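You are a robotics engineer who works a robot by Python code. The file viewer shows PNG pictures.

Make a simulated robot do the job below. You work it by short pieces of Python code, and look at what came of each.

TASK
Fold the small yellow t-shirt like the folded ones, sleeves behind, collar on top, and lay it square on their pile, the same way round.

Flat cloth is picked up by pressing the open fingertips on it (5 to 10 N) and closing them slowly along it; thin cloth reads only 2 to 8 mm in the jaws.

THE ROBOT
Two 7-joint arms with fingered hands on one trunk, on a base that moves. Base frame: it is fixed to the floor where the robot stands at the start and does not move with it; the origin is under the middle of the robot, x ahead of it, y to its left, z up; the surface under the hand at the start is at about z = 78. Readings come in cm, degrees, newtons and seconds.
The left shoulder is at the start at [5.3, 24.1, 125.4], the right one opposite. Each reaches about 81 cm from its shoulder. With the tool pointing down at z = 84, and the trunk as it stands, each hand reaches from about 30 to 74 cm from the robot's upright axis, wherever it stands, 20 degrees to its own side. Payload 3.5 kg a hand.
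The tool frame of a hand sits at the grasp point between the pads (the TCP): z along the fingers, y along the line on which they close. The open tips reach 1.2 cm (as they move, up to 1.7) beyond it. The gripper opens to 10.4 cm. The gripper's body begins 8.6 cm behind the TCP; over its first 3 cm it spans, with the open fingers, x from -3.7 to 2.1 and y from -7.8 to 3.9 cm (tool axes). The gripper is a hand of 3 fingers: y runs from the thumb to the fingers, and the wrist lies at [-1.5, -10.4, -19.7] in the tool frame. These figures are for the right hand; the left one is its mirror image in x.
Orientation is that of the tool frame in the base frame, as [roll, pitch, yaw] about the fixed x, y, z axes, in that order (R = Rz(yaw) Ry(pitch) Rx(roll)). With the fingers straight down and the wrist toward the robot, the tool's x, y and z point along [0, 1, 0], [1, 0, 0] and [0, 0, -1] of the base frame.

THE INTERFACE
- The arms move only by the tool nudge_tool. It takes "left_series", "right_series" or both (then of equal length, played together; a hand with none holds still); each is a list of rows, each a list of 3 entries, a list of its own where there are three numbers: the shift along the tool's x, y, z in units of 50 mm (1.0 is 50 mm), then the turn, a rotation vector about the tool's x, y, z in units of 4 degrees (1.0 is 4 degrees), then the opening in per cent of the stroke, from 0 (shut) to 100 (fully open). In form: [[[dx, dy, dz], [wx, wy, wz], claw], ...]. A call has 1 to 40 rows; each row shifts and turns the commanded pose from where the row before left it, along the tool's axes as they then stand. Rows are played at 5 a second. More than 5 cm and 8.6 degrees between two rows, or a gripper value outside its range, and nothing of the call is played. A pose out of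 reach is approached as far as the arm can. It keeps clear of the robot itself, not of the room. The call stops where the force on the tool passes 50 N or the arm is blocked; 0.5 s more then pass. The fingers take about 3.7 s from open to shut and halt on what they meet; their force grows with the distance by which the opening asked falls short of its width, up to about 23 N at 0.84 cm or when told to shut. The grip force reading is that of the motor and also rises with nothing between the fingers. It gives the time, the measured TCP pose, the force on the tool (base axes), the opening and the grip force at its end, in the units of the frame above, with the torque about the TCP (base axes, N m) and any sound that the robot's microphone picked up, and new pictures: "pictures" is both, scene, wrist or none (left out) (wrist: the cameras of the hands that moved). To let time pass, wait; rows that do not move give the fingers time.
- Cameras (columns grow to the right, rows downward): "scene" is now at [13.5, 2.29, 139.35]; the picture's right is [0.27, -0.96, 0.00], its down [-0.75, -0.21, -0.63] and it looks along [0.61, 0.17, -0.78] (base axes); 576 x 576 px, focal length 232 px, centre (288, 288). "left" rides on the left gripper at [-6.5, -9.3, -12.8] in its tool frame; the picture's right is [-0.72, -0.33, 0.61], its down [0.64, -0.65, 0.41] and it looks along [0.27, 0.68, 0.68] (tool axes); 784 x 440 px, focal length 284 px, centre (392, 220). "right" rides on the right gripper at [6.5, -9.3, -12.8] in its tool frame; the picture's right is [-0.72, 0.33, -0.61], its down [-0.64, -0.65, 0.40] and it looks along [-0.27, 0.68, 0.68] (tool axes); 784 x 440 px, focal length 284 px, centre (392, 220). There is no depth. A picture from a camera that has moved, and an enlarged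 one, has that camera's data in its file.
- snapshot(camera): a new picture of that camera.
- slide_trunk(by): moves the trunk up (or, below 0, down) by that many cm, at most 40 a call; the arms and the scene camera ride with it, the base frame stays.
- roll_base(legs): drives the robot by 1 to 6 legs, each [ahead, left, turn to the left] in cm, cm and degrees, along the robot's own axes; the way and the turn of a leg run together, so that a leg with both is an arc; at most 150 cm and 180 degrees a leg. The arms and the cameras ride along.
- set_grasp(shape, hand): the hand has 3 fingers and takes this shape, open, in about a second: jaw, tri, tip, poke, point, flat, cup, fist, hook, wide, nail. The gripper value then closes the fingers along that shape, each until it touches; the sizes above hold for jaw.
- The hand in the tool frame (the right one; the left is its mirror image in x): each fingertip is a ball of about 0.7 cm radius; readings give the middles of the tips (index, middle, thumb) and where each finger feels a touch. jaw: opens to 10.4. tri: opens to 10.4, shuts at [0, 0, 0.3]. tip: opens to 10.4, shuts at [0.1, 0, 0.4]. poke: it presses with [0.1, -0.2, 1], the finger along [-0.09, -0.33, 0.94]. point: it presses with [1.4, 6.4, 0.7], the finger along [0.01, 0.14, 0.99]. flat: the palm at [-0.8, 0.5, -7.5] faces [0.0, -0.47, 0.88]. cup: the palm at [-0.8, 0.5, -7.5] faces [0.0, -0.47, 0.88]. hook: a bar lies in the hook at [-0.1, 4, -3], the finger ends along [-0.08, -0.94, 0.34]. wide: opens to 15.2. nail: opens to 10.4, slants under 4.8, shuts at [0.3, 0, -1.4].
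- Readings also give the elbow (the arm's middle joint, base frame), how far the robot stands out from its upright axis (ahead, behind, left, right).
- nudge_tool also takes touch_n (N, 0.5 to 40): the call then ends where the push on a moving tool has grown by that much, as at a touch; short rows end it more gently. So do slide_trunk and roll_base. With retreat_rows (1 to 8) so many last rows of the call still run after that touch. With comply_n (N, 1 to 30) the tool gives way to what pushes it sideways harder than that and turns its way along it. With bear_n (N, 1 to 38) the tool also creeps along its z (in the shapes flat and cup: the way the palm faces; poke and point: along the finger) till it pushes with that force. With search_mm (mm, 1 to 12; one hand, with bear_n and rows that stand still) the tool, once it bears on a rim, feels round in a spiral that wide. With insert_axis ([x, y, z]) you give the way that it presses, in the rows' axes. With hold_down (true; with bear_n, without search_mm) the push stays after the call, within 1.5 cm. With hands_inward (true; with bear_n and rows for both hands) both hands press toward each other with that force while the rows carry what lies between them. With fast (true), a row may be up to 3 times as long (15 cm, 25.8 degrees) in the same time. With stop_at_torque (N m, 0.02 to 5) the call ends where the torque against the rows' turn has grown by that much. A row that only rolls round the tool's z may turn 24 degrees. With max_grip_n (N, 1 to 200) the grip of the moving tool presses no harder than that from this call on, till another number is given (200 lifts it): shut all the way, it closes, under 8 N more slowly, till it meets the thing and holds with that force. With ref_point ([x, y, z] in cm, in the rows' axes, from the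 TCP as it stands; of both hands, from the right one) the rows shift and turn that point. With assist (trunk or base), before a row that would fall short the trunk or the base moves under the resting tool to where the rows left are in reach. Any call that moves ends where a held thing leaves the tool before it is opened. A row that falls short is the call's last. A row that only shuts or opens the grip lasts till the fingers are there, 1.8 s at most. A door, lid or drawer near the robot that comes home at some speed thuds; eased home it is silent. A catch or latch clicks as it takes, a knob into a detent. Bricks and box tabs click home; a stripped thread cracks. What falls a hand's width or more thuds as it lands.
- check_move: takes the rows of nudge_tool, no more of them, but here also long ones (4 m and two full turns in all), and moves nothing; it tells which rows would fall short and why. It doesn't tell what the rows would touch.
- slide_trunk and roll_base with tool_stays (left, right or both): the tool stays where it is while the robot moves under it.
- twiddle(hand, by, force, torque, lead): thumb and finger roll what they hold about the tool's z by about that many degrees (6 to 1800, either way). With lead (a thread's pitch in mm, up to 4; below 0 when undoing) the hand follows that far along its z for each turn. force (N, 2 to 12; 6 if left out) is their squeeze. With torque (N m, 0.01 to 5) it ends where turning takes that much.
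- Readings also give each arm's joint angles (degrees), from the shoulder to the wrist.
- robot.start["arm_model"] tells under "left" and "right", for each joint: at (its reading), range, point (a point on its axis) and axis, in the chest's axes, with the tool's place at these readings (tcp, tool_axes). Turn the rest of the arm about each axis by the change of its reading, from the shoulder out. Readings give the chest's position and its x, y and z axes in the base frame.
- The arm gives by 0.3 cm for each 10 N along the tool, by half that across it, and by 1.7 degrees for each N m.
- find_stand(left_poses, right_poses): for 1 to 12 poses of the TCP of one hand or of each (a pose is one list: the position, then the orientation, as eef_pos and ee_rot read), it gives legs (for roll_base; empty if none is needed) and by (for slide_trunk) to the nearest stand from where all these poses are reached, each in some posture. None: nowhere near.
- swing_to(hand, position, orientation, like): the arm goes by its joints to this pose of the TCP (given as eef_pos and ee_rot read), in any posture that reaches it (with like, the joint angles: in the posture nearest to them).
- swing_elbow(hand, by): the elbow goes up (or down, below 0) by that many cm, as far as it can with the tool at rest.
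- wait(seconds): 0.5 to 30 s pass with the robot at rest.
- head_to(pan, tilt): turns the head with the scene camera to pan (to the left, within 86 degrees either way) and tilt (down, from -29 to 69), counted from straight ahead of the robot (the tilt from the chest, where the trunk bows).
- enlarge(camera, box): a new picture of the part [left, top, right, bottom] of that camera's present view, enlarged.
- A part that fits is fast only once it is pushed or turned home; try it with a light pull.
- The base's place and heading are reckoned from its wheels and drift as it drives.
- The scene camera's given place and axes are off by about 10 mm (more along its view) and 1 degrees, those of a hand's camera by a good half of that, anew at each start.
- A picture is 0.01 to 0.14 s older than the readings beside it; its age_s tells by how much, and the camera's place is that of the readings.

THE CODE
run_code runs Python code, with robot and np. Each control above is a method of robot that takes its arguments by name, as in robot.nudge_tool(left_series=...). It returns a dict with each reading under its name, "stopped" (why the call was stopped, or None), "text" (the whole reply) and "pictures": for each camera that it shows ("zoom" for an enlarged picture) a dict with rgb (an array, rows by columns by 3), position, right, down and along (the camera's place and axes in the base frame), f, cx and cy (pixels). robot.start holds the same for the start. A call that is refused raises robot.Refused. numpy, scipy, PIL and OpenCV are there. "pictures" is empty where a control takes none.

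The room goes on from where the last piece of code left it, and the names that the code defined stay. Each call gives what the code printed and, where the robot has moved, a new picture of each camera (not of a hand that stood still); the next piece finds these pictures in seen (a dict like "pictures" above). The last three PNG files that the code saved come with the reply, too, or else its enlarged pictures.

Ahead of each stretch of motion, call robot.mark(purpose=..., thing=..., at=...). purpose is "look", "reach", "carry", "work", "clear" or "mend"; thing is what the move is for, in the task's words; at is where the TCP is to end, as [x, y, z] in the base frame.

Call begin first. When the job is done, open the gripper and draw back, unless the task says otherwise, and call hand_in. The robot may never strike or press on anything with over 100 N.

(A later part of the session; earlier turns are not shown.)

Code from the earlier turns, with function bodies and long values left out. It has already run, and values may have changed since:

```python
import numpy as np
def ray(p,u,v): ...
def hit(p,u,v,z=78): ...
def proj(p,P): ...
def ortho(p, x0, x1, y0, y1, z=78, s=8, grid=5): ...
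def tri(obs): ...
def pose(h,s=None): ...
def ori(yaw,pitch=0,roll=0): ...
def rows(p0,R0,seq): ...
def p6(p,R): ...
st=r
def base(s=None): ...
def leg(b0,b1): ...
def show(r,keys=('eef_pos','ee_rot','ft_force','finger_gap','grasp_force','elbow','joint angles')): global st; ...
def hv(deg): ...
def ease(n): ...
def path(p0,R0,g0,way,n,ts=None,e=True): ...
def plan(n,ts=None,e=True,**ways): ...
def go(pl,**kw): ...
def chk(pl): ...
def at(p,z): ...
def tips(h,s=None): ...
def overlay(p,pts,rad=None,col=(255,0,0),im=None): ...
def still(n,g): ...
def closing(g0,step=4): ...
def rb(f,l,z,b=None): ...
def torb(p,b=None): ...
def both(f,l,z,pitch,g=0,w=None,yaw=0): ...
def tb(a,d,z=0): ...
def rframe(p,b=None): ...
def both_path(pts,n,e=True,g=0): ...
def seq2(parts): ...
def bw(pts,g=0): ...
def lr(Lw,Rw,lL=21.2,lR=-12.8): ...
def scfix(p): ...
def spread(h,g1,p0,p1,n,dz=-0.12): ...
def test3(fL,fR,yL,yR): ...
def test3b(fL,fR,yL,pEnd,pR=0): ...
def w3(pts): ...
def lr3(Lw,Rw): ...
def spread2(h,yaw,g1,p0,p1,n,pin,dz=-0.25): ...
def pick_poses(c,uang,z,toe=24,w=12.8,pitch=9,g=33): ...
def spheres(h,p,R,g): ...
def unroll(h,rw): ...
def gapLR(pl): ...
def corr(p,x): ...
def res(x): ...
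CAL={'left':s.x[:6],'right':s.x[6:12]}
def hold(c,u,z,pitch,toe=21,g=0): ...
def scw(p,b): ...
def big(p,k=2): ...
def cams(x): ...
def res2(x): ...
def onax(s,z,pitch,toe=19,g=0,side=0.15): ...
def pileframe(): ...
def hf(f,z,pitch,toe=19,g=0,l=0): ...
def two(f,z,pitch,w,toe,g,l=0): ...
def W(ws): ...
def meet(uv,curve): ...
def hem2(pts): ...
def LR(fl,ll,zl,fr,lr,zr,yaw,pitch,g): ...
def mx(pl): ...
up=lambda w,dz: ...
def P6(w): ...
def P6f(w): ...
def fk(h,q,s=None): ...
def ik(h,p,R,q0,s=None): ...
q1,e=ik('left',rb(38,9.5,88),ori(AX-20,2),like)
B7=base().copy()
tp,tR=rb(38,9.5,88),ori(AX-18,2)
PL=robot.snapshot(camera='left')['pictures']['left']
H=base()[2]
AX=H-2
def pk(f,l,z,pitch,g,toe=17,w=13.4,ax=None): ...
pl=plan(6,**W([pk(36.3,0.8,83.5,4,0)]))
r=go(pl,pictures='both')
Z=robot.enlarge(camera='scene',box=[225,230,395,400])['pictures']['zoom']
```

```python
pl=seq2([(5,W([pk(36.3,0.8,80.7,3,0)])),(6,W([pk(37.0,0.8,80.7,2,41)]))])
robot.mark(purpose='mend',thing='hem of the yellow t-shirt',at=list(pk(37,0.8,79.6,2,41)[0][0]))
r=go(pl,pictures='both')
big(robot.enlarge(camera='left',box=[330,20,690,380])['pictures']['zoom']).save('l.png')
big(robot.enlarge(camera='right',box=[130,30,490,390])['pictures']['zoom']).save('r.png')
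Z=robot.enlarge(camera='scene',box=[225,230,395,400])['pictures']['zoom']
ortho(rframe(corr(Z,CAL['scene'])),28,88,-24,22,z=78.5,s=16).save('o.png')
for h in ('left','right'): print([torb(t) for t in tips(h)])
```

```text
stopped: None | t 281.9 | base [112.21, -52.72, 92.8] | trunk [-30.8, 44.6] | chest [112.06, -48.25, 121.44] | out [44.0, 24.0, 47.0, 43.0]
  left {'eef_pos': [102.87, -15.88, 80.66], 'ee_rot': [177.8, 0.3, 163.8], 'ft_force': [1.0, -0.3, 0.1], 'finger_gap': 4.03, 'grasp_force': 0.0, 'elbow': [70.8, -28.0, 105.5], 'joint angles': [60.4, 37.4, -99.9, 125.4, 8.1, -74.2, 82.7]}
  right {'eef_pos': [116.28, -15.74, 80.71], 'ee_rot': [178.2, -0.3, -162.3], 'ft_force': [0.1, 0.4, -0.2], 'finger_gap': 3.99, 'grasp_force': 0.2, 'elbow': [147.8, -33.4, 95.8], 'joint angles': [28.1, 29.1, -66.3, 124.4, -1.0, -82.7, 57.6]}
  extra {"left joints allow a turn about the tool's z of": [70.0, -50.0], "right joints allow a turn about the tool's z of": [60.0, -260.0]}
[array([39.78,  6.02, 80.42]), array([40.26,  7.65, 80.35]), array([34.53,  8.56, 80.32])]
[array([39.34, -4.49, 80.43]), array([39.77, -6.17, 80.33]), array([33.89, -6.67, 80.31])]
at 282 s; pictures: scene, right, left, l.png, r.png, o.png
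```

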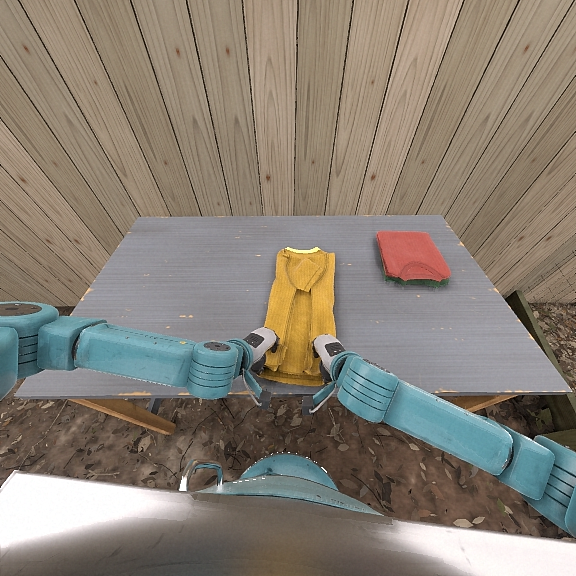

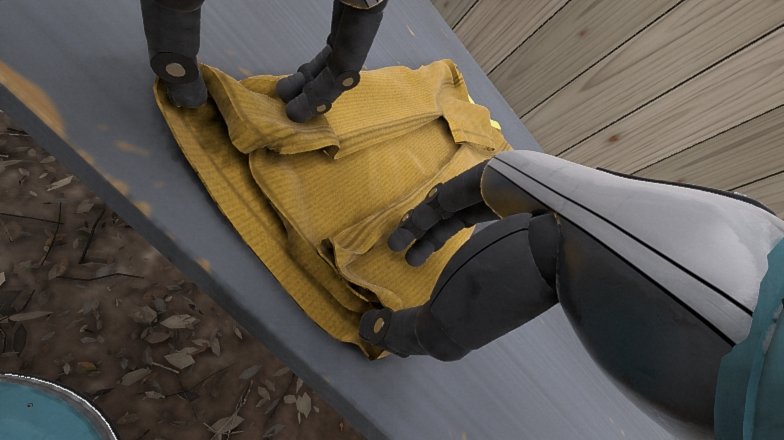

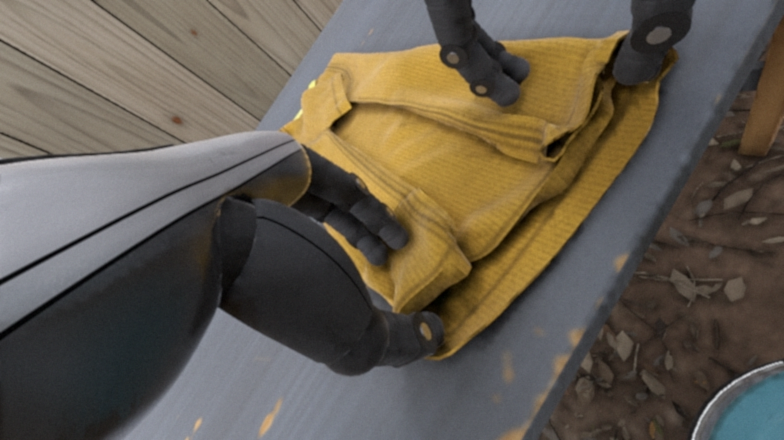

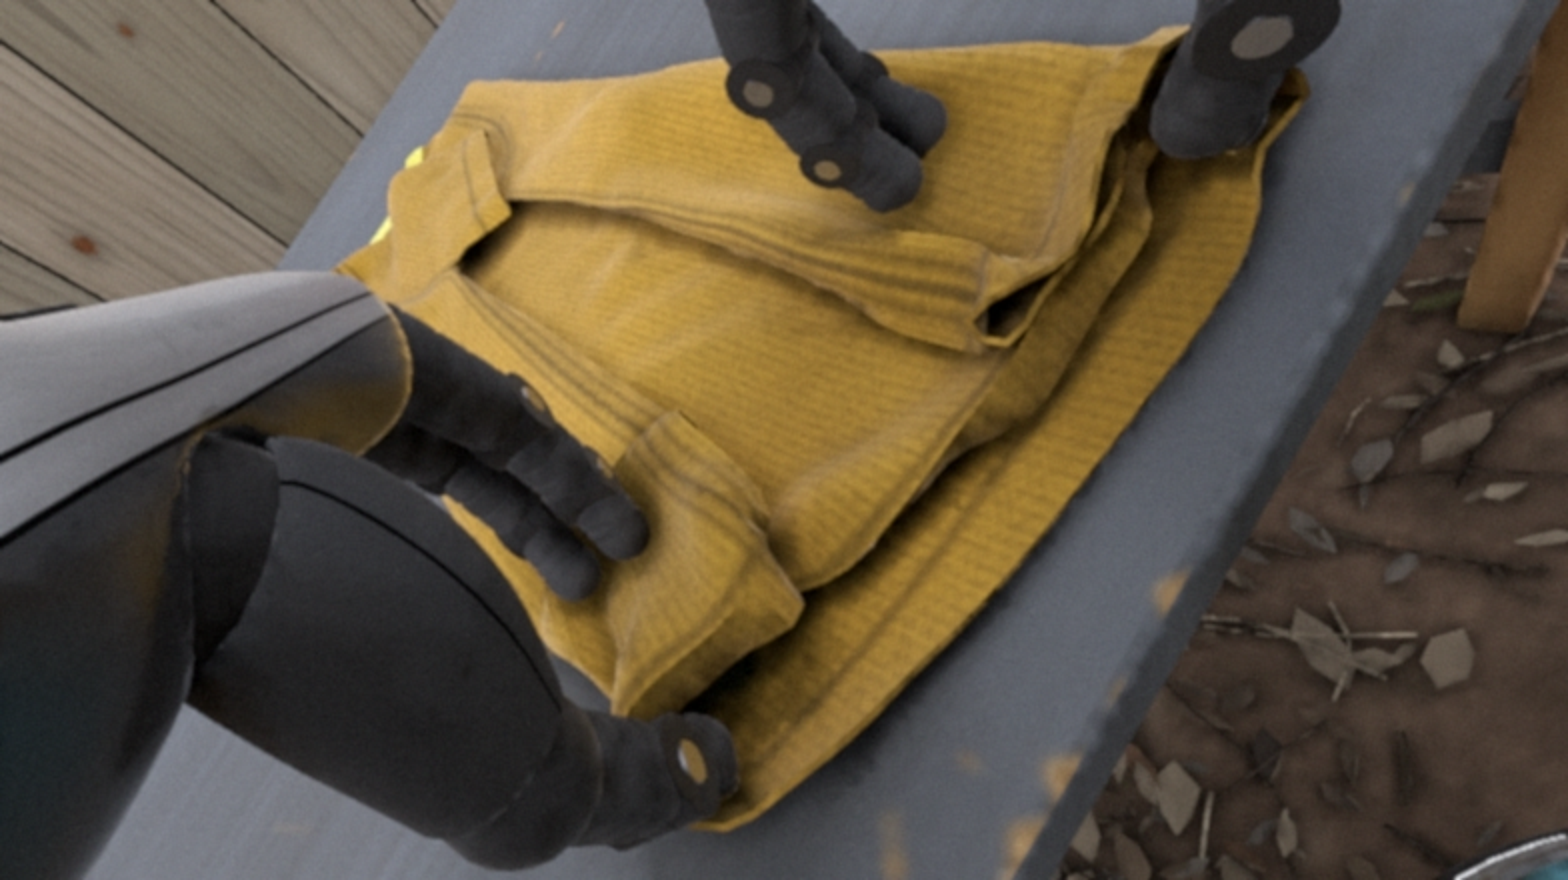

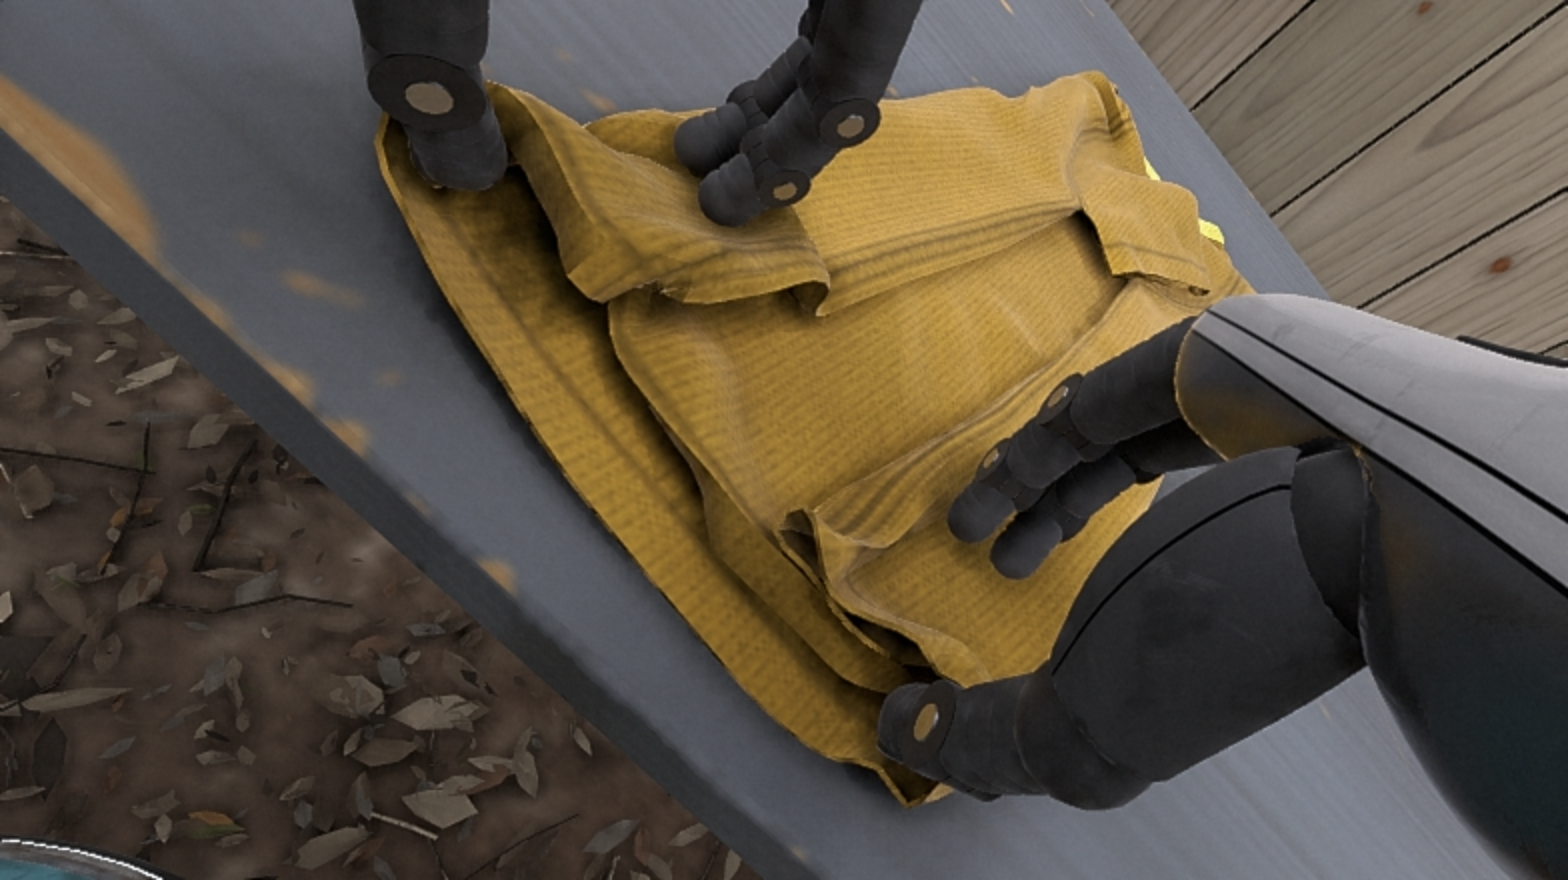

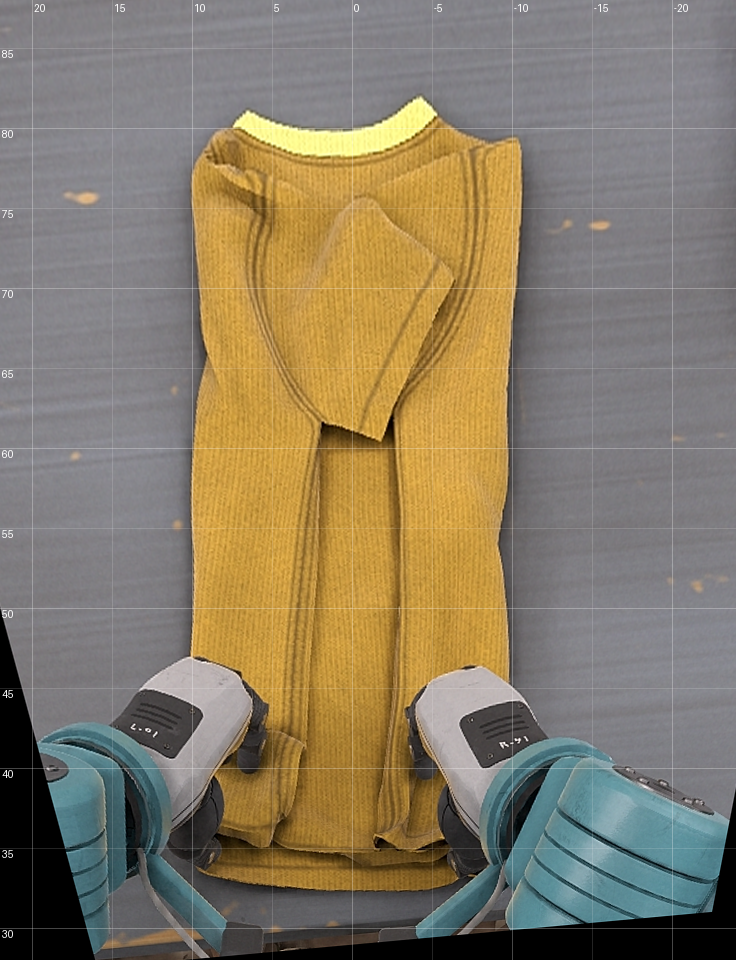

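```python
a=pk(37.0,0.8,80.0,7.5,41)[0]; b=pk(37.1,0.8,79.85,5.5,41)[1]
r=go(plan(3,left=[a],right=[b]))
r=go({'left_series':still(6,41),'right_series':still(6,41)},bear_n=8)
def closing_tilt(g0,dp,step=4):
    gs=list(np.arange(g0-step,13,-step))+[0,0,0]; out=[]; n=len(gs)-2
    w=np.linspace(0.4,1.6,n); w=w/w.sum()*dp
    for i,g in enumerate(gs): out.append([[0,0,0],[float(w[i]/4) if i<n else 0,0,0],float(g)])
    return out
sg=np.sign(np.degrees((ori(0,0).inv()*ori(0,10)).as_rotvec())[0]); print(sg)
r=go({'left_series':closing_tilt(41,sg*7),'right_series':closing_tilt(41,sg*6)},bear_n=8,max_grip_n=13)
pl=plan(6,**W([pk(36.3,0.8,84,8,0)]))
robot.mark(purpose='work',thing='hem half of the yellow t-shirt',at=list(rb(72,5,81)))
r=go(pl,pictures='both')
big(robot.enlarge(camera='left',box=[330,20,690,380])['pictures']['zoom']).save('l.png')
big(robot.enlarge(camera='right',box=[130,30,490,390])['pictures']['zoom']).save('r.png')
Z=robot.enlarge(camera='scene',box=[225,230,395,400])['pictures']['zoom']
ortho(rframe(corr(Z,CAL['scene'])),28,88,-24,22,z=79,s=16).save('o.png')
```

```text
stopped: None | t 283.0 | base [112.21, -52.72, 92.8] | trunk [-30.8, 44.6] | chest [112.06, -48.24, 121.4] | out [43.0, 24.0, 47.0, 44.0]
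  left {'eef_pos': [102.91, -15.98, 80.06], 'ee_rot': [172.6, -0.2, 163.8], 'ft_force': [0.2, -0.2, 0.2], 'finger_gap': 4.17, 'grasp_force': 0.1, 'elbow': [70.6, -29.1, 104.4], 'joint angles': [57.1, 38.0, -101.5, 125.6, -1.9, -74.0, 85.4]}
  right {'eef_pos': [116.28, -15.65, 79.87], 'ee_rot': [174.3, 0.0, -161.8], 'ft_force': [0.3, 0.7, -0.3], 'finger_gap': 4.03, 'grasp_force': 0.1, 'elbow': [148.5, -34.1, 95.8], 'joint angles': [26.9, 30.6, -68.8, 123.9, -6.8, -78.4, 60.2]}
  extra {"left joints allow a turn about the tool's z of": [80.0, -80.0], "right joints allow a turn about the tool's z of": [70.0, -280.0]}
stopped: None | t 284.5 | base [112.21, -52.72, 92.8] | trunk [-30.8, 44.6] | chest [112.07, -48.35, 121.41] | out [43.0, 24.0, 47.0, 44.0]
  left {'eef_pos': [103.03, -15.87, 79.65], 'ee_rot': [172.8, -0.1, 163.7], 'ft_force': [-0.6, -1.0, 7.2], 'finger_gap': 4.3, 'grasp_force': 0.0, 'elbow': [70.8, -29.1, 104.2], 'joint angles': [56.8, 37.6, -101.4, 124.5, -1.8, -73.2, 85.3]}
  right {'eef_pos': [116.26, -15.57, 79.5], 'ee_rot': [174.6, -0.1, -161.9], 'ft_force': [1.5, -0.6, 8.7], 'finger_gap': 4.27, 'grasp_force': 0.2, 'elbow': [148.4, -34.1, 95.8], 'joint angles': [26.8, 30.5, -68.6, 122.9, -6.5, -77.6, 60.1]}
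  extra {'left_mean force': [-0.11, -0.59, 5.69], 'left_touch': [None, None, [-0.31, -3.39, 1.26]], 'right_mean force': [0.86, -0.01, 6.08], "left joints allow a turn about the tool's z of": [80.0, -60.0], "right joints allow a turn about the tool's z of": [70.0, -280.0]}
-1.0
stopped: None | t 286.8 | base [112.21, -52.72, 92.8] | trunk [-30.8, 44.6] | chest [112.07, -48.34, 121.42] | out [42.0, 24.0, 47.0, 44.0]
  left {'eef_pos': [103.12, -15.76, 79.27], 'ee_rot': [165.5, 0.0, 163.6], 'ft_force': [0.4, -0.2, 9.1], 'finger_gap': 1.29, 'grasp_force': 13.4, 'elbow': [70.4, -30.7, 103.0], 'joint angles': [52.5, 38.7, -102.8, 123.8, -15.1, -72.0, 89.1]}
  right {'eef_pos': [116.17, -15.39, 79.17], 'ee_rot': [167.7, 0.2, -161.7], 'ft_force': [0.7, 0.9, 10.6], 'finger_gap': 1.23, 'grasp_force': 13.2, 'elbow': [149.1, -35.8, 95.5], 'joint angles': [23.4, 31.7, -70.3, 122.5, -17.2, -72.3, 63.7]}
  extra {'left_mean force': [0.86, -0.11, 8.1], 'right_mean force': [0.53, 0.67, 9.55], "left joints allow a turn about the tool's z of": [90.0, -90.0], "right joints allow a turn about the tool's z of": [70.0, -90.0]}
stopped: None | t 288.6 | base [112.21, -52.72, 92.8] | trunk [-30.8, 44.6] | chest [112.05, -48.23, 121.4] | out [41.0, 24.0, 47.0, 44.0]
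  left {'eef_pos': [102.8, -16.56, 83.56], 'ee_rot': [172.4, -0.4, 164.1], 'ft_force': [0.5, 0.1, -0.1], 'finger_gap': 0.63, 'grasp_force': 12.4, 'elbow': [70.1, -29.1, 105.0], 'joint angles': [57.8, 39.3, -98.0, 132.2, 1.3, -79.5, 82.4]}
  right {'eef_pos': [116.39, -16.41, 83.52], 'ee_rot': [172.4, 0.0, -162.2], 'ft_force': [0.4, 1.1, -0.8], 'finger_gap': 1.05, 'grasp_force': 12.9, 'elbow': [148.4, -34.3, 95.7], 'joint angles': [26.1, 30.4, -67.0, 131.0, -7.8, -84.5, 58.2]}
  extra {"left joints allow a turn about the tool's z of": [80.0, -70.0], "right joints allow a turn about the tool's z of": [60.0, -300.0]}
at 289 s; pictures: scene, right, left, l.png, r.png, o.png
```

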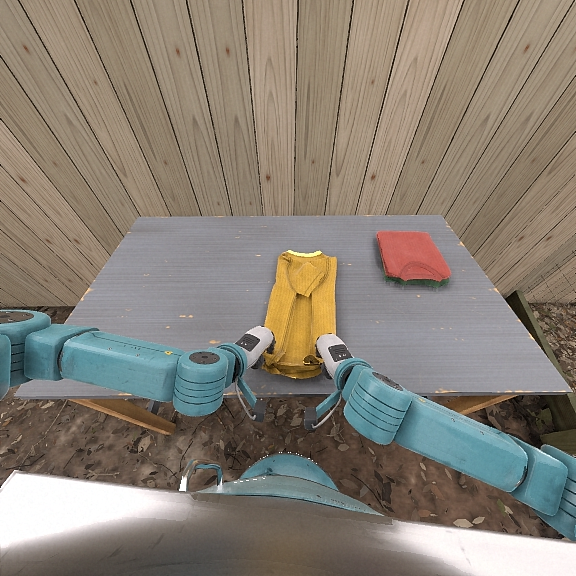

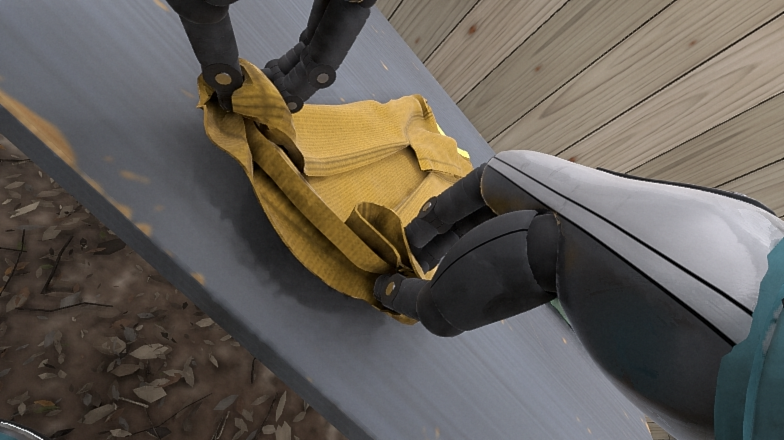

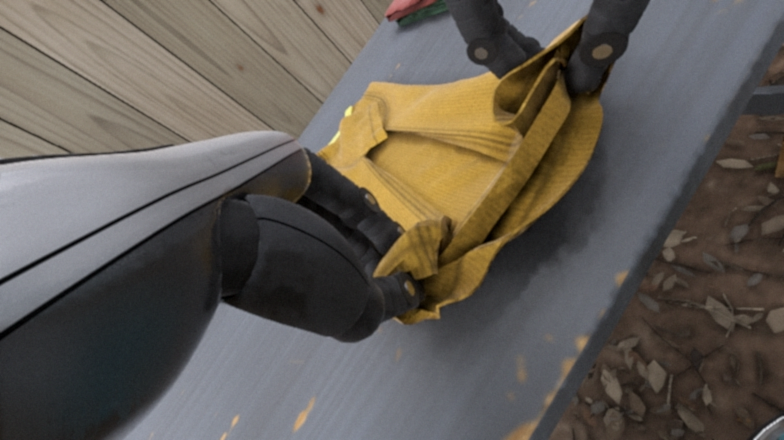

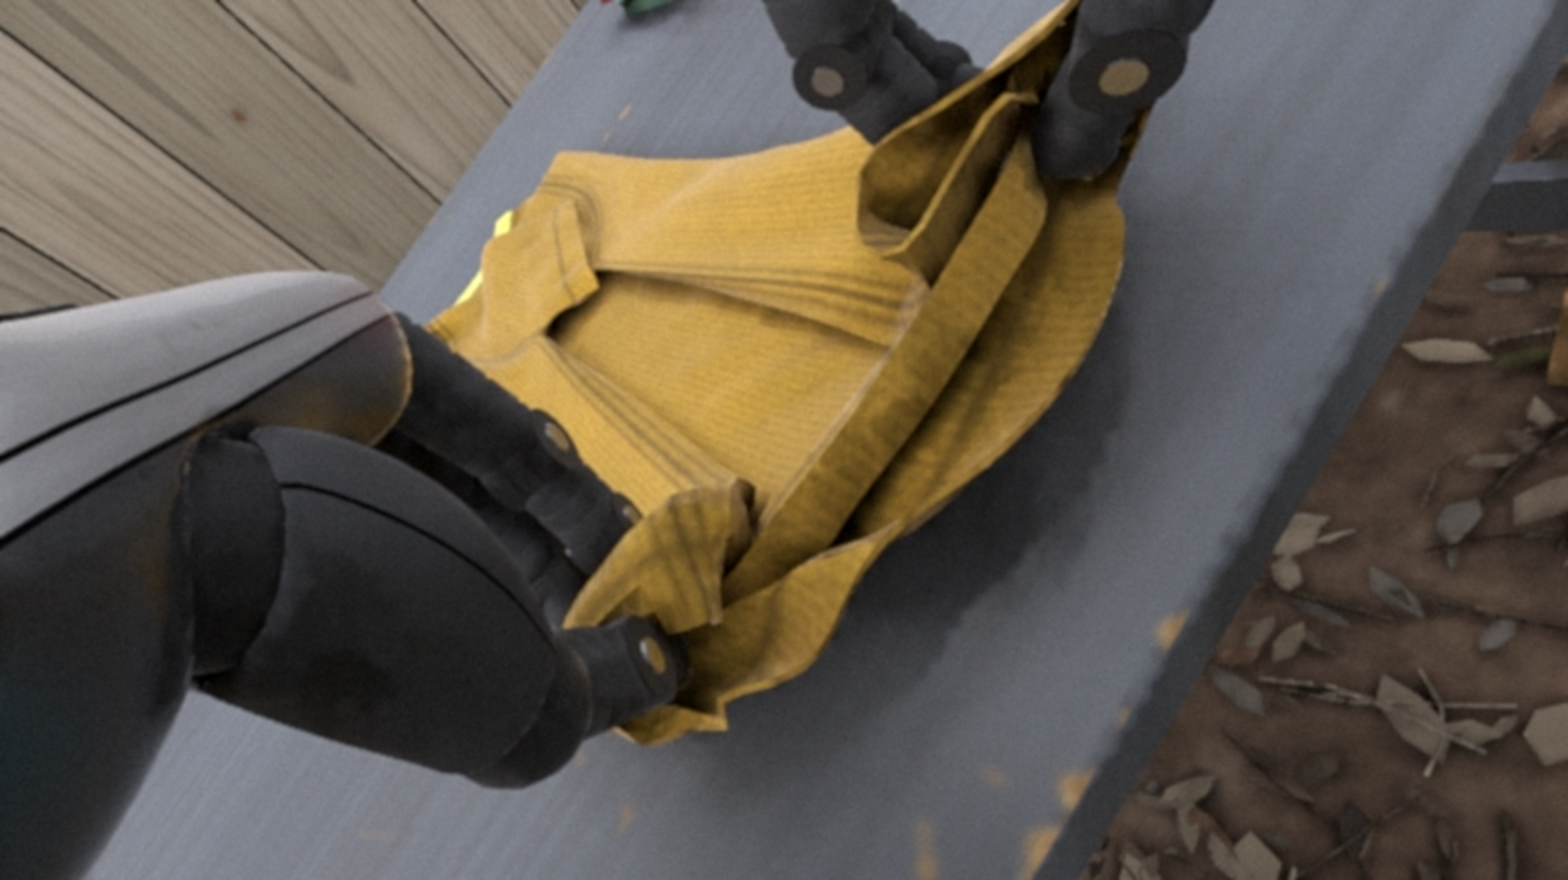

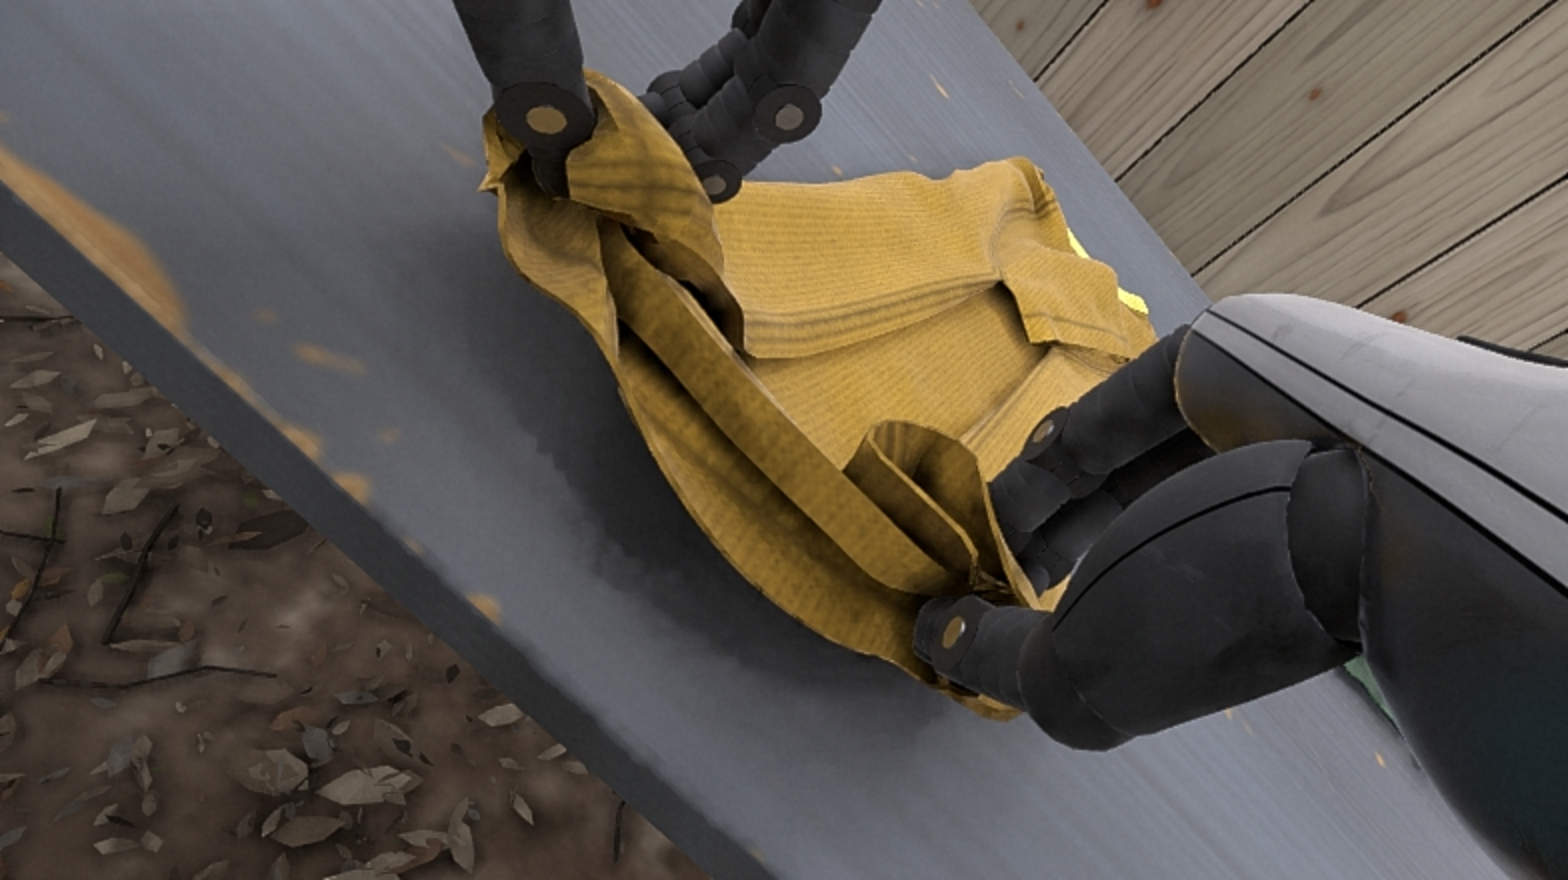

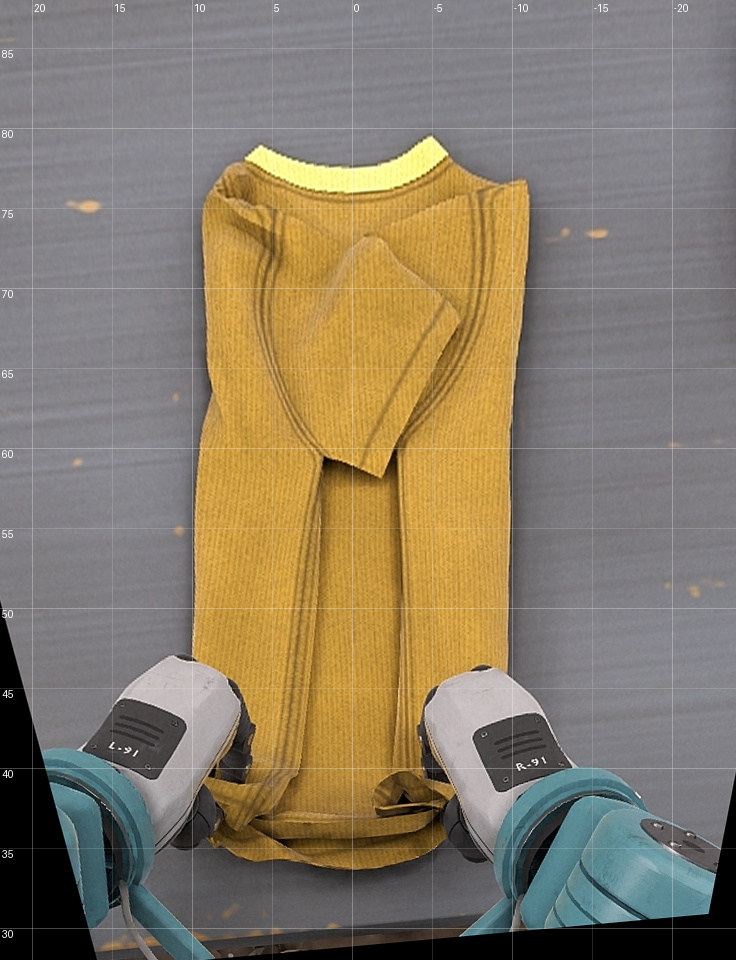

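```python
pl=plan(12,ts=[0,.5,1],**W([pk(39.3,0.7,89.3,4,0,w=13.6),pk(44.5,0.6,94,0,0,w=13.6)]))
r=robot.check_move(**pl); print(r['text'],mx(pl),gapLR(pl).min())
if 'short' not in r['text']:
    r=go(pl)
    r=robot.roll_base(legs=[[6,0,0]]); show(r)
    if not r['stopped']:
        r=robot.slide_trunk(by=-13,tool_stays='both'); show(r)
    S=robot.snapshot(camera='scene')['pictures']['scene']
    big(robot.snapshot(camera='left')['pictures']['left']).save('l.png')
    big(robot.snapshot(camera='right')['pictures']['right']).save('r.png')
    Z=robot.enlarge(camera='scene',box=[210,200,400,390])['pictures']['zoom']; big(Z).save('s.png')
    print([torb(pose(h)[0]) for h in('left','right')],torb(st['chest position']),st['chest axes'])
```

```text
every row is in reach
left fingertips at the last pose, as now bent (base frame): [[103.6, -7.7, 93.6], [101.8, -7.3, 93.7], [102.6, -9.0, 93.9]]
right fingertips at the last pose, as now bent (base frame): [[115.5, -7.5, 93.6], [117.0, -6.9, 93.6], [116.3, -8.9, 93.8]] {'left_series': (np.float64(1.4), np.float64(0.9), 12), 'right_series': (np.float64(1.4), np.float64(0.9), 12)} 1.5
stopped: None | t 291.6 | base [112.21, -52.72, 92.8] | trunk [-30.8, 44.6] | chest [112.05, -48.21, 121.33] | out [50.0, 24.0, 46.0, 40.0]
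  left {'eef_pos': [102.66, -8.4, 94.02], 'ee_rot': [179.7, 0.1, 163.6], 'ft_force': [0.6, -0.4, -0.4], 'finger_gap': 0.63, 'grasp_force': 12.7, 'elbow': [70.8, -23.9, 112.7], 'joint angles': [77.3, 37.1, -84.3, 124.9, 39.0, -79.4, 69.4]}
  right {'eef_pos': [116.28, -8.17, 93.96], 'ee_rot': [-179.8, 0.1, -162.5], 'ft_force': [-0.5, 0.5, -0.7], 'finger_gap': 0.77, 'grasp_force': 13.2, 'elbow': [143.9, -25.0, 99.7], 'joint angles': [45.9, 21.4, -51.0, 124.5, 21.1, -101.3, 47.3]}
  extra {"left joints allow a turn about the tool's z of": [220.0, -110.0], "right joints allow a turn about the tool's z of": [20.0, -230.0]}
stopped: None | t 292.9 | base [111.75, -46.59, 92.9] | trunk [-30.7, 44.7] | chest [111.77, -42.15, 121.33] | out [50.0, 24.0, 46.0, 40.0]
  left {'eef_pos': [102.37, -2.41, 93.96], 'ee_rot': [179.9, 0.3, 163.6], 'ft_force': [0.4, 0.0, -0.3], 'finger_gap': 0.59, 'grasp_force': 12.9, 'elbow': [70.5, -17.9, 112.7], 'joint angles': [77.3, 37.1, -84.2, 124.9, 39.2, -79.3, 69.4]}
  right {'eef_pos': [115.95, -2.15, 93.93], 'ee_rot': [-179.9, 0.1, -162.4], 'ft_force': [0.2, 1.0, -0.3], 'finger_gap': 0.77, 'grasp_force': 13.1, 'elbow': [143.6, -19.0, 99.7], 'joint angles': [45.8, 21.4, -51.1, 124.6, 21.0, -101.3, 47.4]}
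stopped: None | t 295.7 | base [111.75, -46.57, 92.9] | trunk [-17.7, 57.7] | chest [111.54, -37.74, 108.48] | out [50.0, 24.0, 46.0, 41.0]
  left {'eef_pos': [102.38, -2.47, 94.06], 'ee_rot': [179.8, 0.3, 163.6], 'ft_force': [0.8, -0.1, 0.1], 'finger_gap': 0.59, 'grasp_force': 12.9, 'elbow': [71.1, -11.6, 105.7], 'joint angles': [96.9, 34.8, -69.1, 134.8, 60.8, -97.0, 73.1]}
  right {'eef_pos': [115.95, -2.17, 93.99], 'ee_rot': [-179.9, 0.1, -162.4], 'ft_force': [-0.1, 0.7, -0.5], 'finger_gap': 0.77, 'grasp_force': 12.7, 'elbow': [143.9, -6.9, 99.1], 'joint angles': [82.9, 23.4, -55.9, 134.1, 51.2, -115.3, 70.5]}
[array([44.52,  7.13, 94.06]), array([44.13, -6.44, 93.99])] [  8.83  -0.24 108.48] [[-0.0496, 0.9683, -0.2448], [-0.9987, -0.0512, 0.0], [-0.0125, 0.2445, 0.9696]]
at 296 s; pictures: scene, right, left, l.png, r.png, s.png
```

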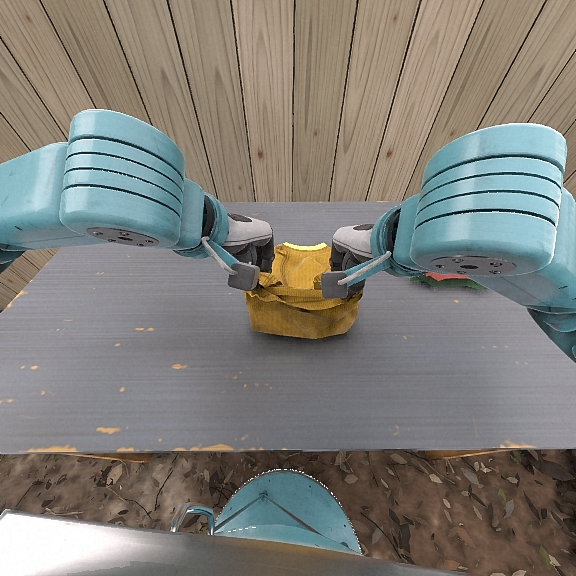

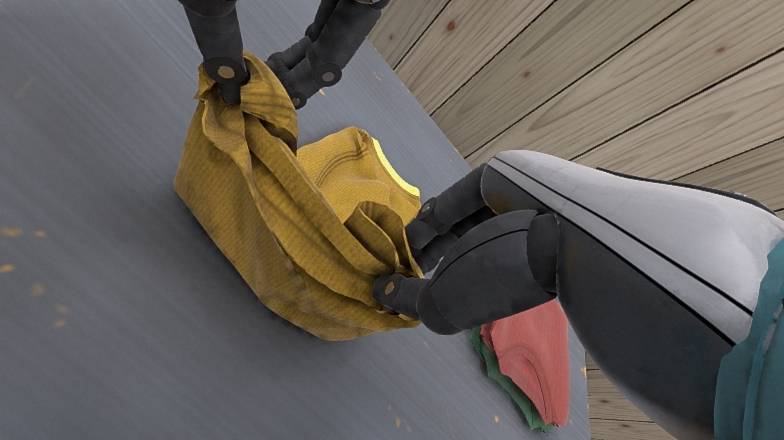

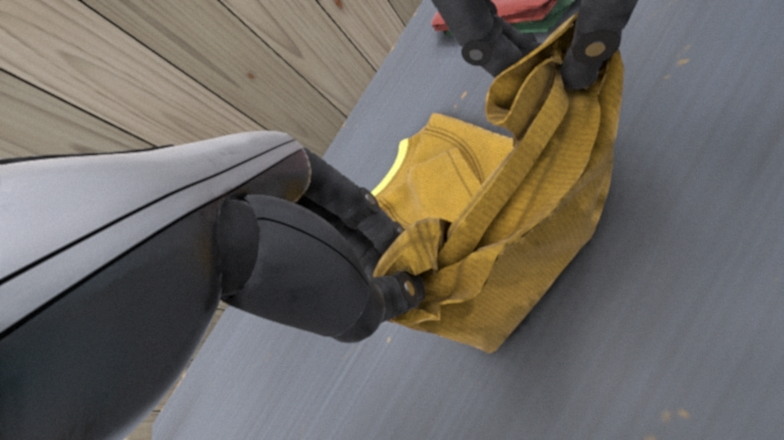

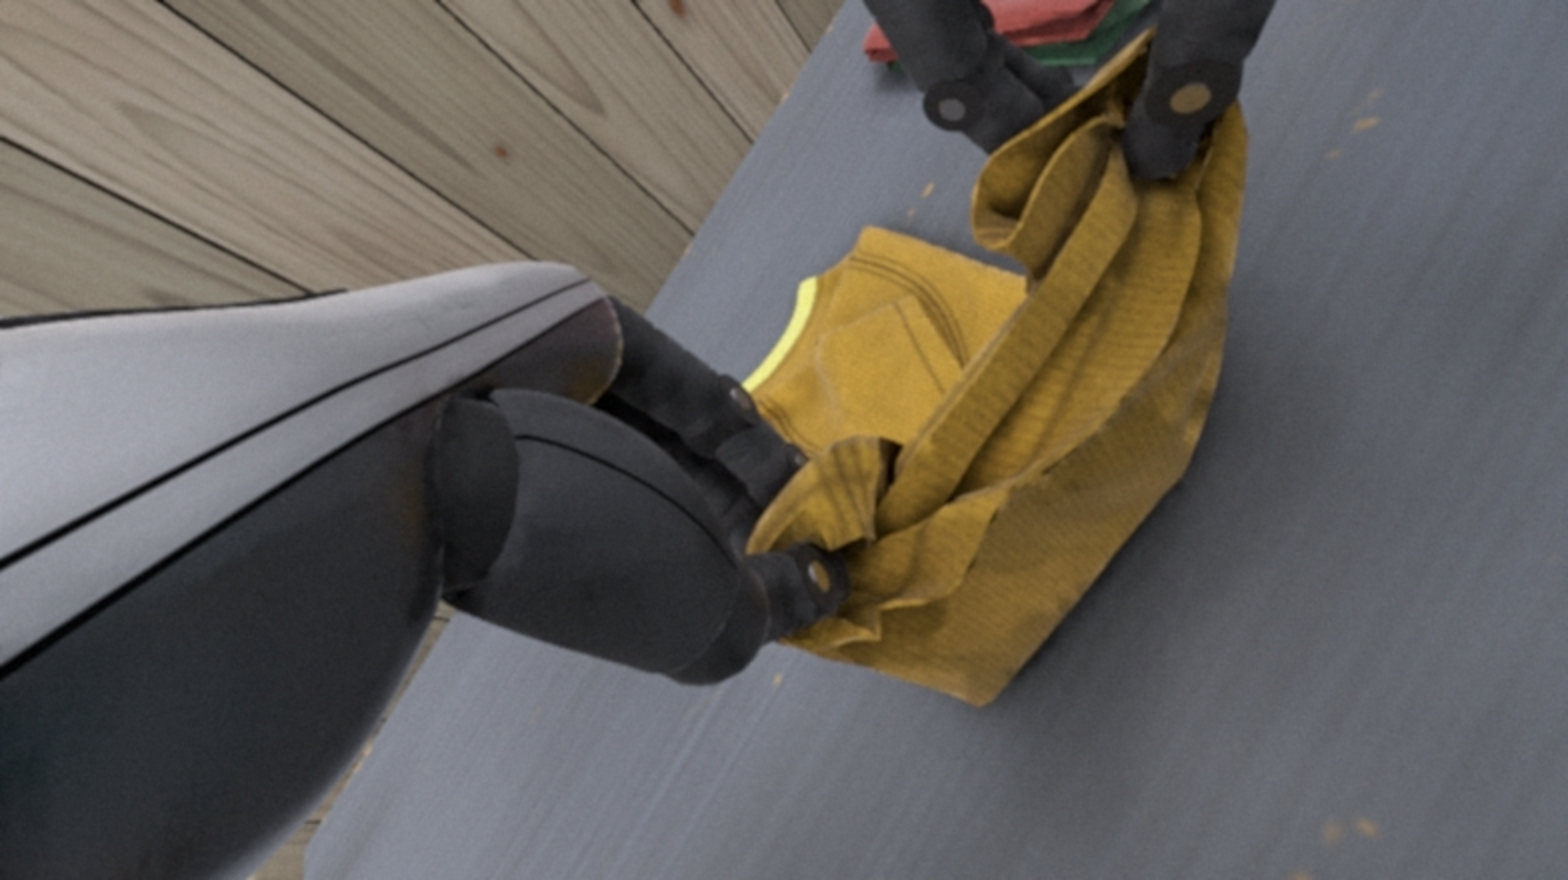

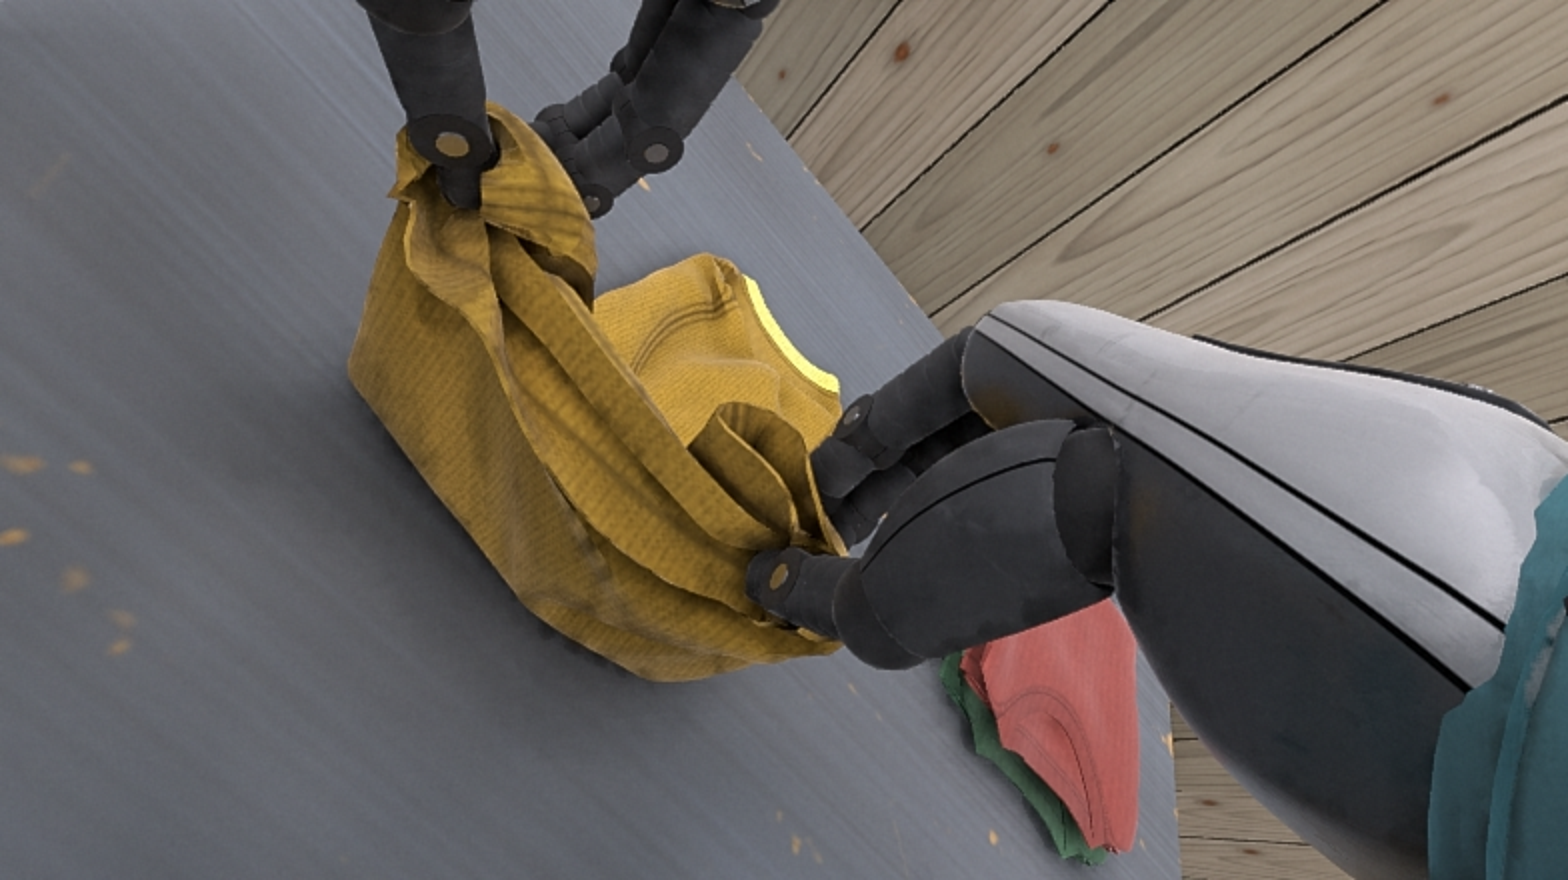

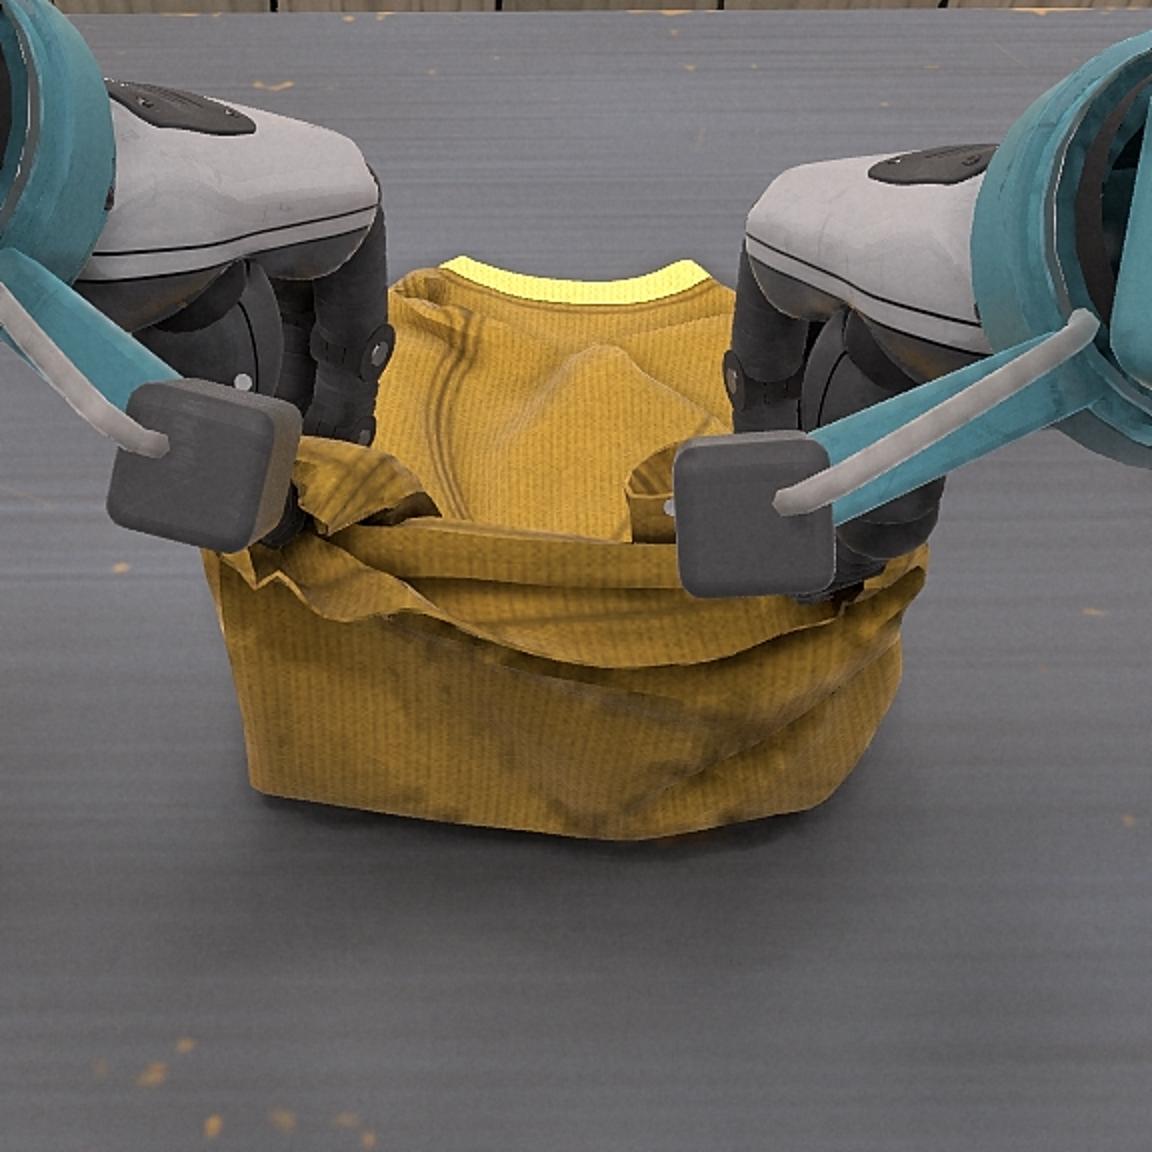

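```python
PLc=rframe(corr(robot.snapshot(camera='left')['pictures']['left'],CAL['left'])); PRc=rframe(corr(robot.snapshot(camera='right')['pictures']['right'],CAL['right'])); cS=rframe(corr(Z,CAL['scene']))
print('L tip',tri([(cS,462/2,256/2),(PRc,752/2,279/2)]),hit(cS,462/2,256/2,78.7))
print('R tip',tri([(cS,690/2,259/2),(PRc,837/2,378/2),(PLc,815/2,279/2)]),hit(cS,690/2,259/2,78.7))
print('R corner',hit(PLc,866/2,226/2,79),'L corner',hit(PRc,706/2,254/2,79.8))
print('base L',tri([(cS,253/2,790/2),(PRc,349/2,370/2),(PLc,983/2,706/2)]))
print('base mid',tri([(cS,635/2,840/2),(PRc,522/2,603/2),(PLc,1186/2,476/2)]))
```

```text
L tip (array([71.96,  5.49, 79.45]), [0.2603680964062842, 0.260368096406259]) [73.16  5.43 78.7 ]
R tip (array([68.77, -4.86, 82.16]), [0.5313268069281465, 0.24236038756408668, 0.4907486677777011]) [73.82 -5.36 78.7 ]
R corner [ 70.88 -11.51  79.  ] L corner [68.43  8.76 79.8 ]
base L (array([43.36,  9.49, 80.25]), [0.10853941175396745, 0.08073970917428043, 0.1795703475835456])
base mid (array([42.28, -2.92, 80.75]), [0.26935312697237174, 0.249215972731168, 0.0653201148664946])
at 296 s; pictures: none, as the robot has not moved
```

```python
H=base()[2]; AX=H-1.5
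pl=plan(18,ts=[0,.27,.55,.8,1],**W([pk(51.5,0.1,94.8,1,0,w=13.6),pk(58.5,-0.4,91.8,-2,0,w=13.6),pk(63.6,-0.7,86.5,-6,0,w=13.6),pk(66,-0.9,82.3,-9,0,w=13.6)]))
r=robot.check_move(**pl); print(r['text'],mx(pl),gapLR(pl).min())
if 'short' not in r['text']:
    r=go(pl,pictures='both'); P2=r['pictures']
    big(P2['left']).save('l.png'); big(P2['right']).save('r.png')
    Z=robot.enlarge(camera='scene',box=[225,200,385,360])['pictures']['zoom']; big(Z).save('s.png')
```

```text
every row is in reach
left fingertips at the last pose, as now bent (base frame): [[103.4, 19.8, 81.7], [101.6, 20.2, 81.8], [102.4, 18.6, 82.2]]
right fingertips at the last pose, as now bent (base frame): [[115.3, 20.1, 81.8], [116.8, 20.6, 81.8], [116.2, 18.7, 82.2]] {'left_series': (np.float64(2.2), np.float64(1.2), 18), 'right_series': (np.float64(2.2), np.float64(1.2), 18)} 0.2
stopped: None | t 299.8 | base [111.75, -46.56, 92.9] | trunk [-17.7, 57.7] | chest [111.54, -37.71, 108.37] | out [72.0, 24.0, 37.0, 38.0]
  left {'eef_pos': [102.52, 19.3, 82.17], 'ee_rot': [-171.3, 0.0, 164.3], 'ft_force': [0.2, -0.4, 0.7], 'finger_gap': 0.59, 'grasp_force': 13.1, 'elbow': [80.5, -8.2, 101.6], 'joint angles': [90.7, 15.7, -75.5, 68.4, 58.7, -71.0, 33.6]}
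  right {'eef_pos': [116.07, 19.57, 82.27], 'ee_rot': [-171.4, -0.1, -161.5], 'ft_force': [-0.5, 0.7, -0.4], 'finger_gap': 0.77, 'grasp_force': 13.6, 'elbow': [140.3, -5.7, 99.89], 'joint angles': [86.6, 17.1, -68.7, 72.0, 52.7, -75.8, 35.2]}
  extra {"left joints allow a turn about the tool's z of": [50.0, -70.0], "right joints allow a turn about the tool's z of": [70.0, -60.0]}
at 301 s; pictures: scene, right, left, l.png, r.png, s.png
```

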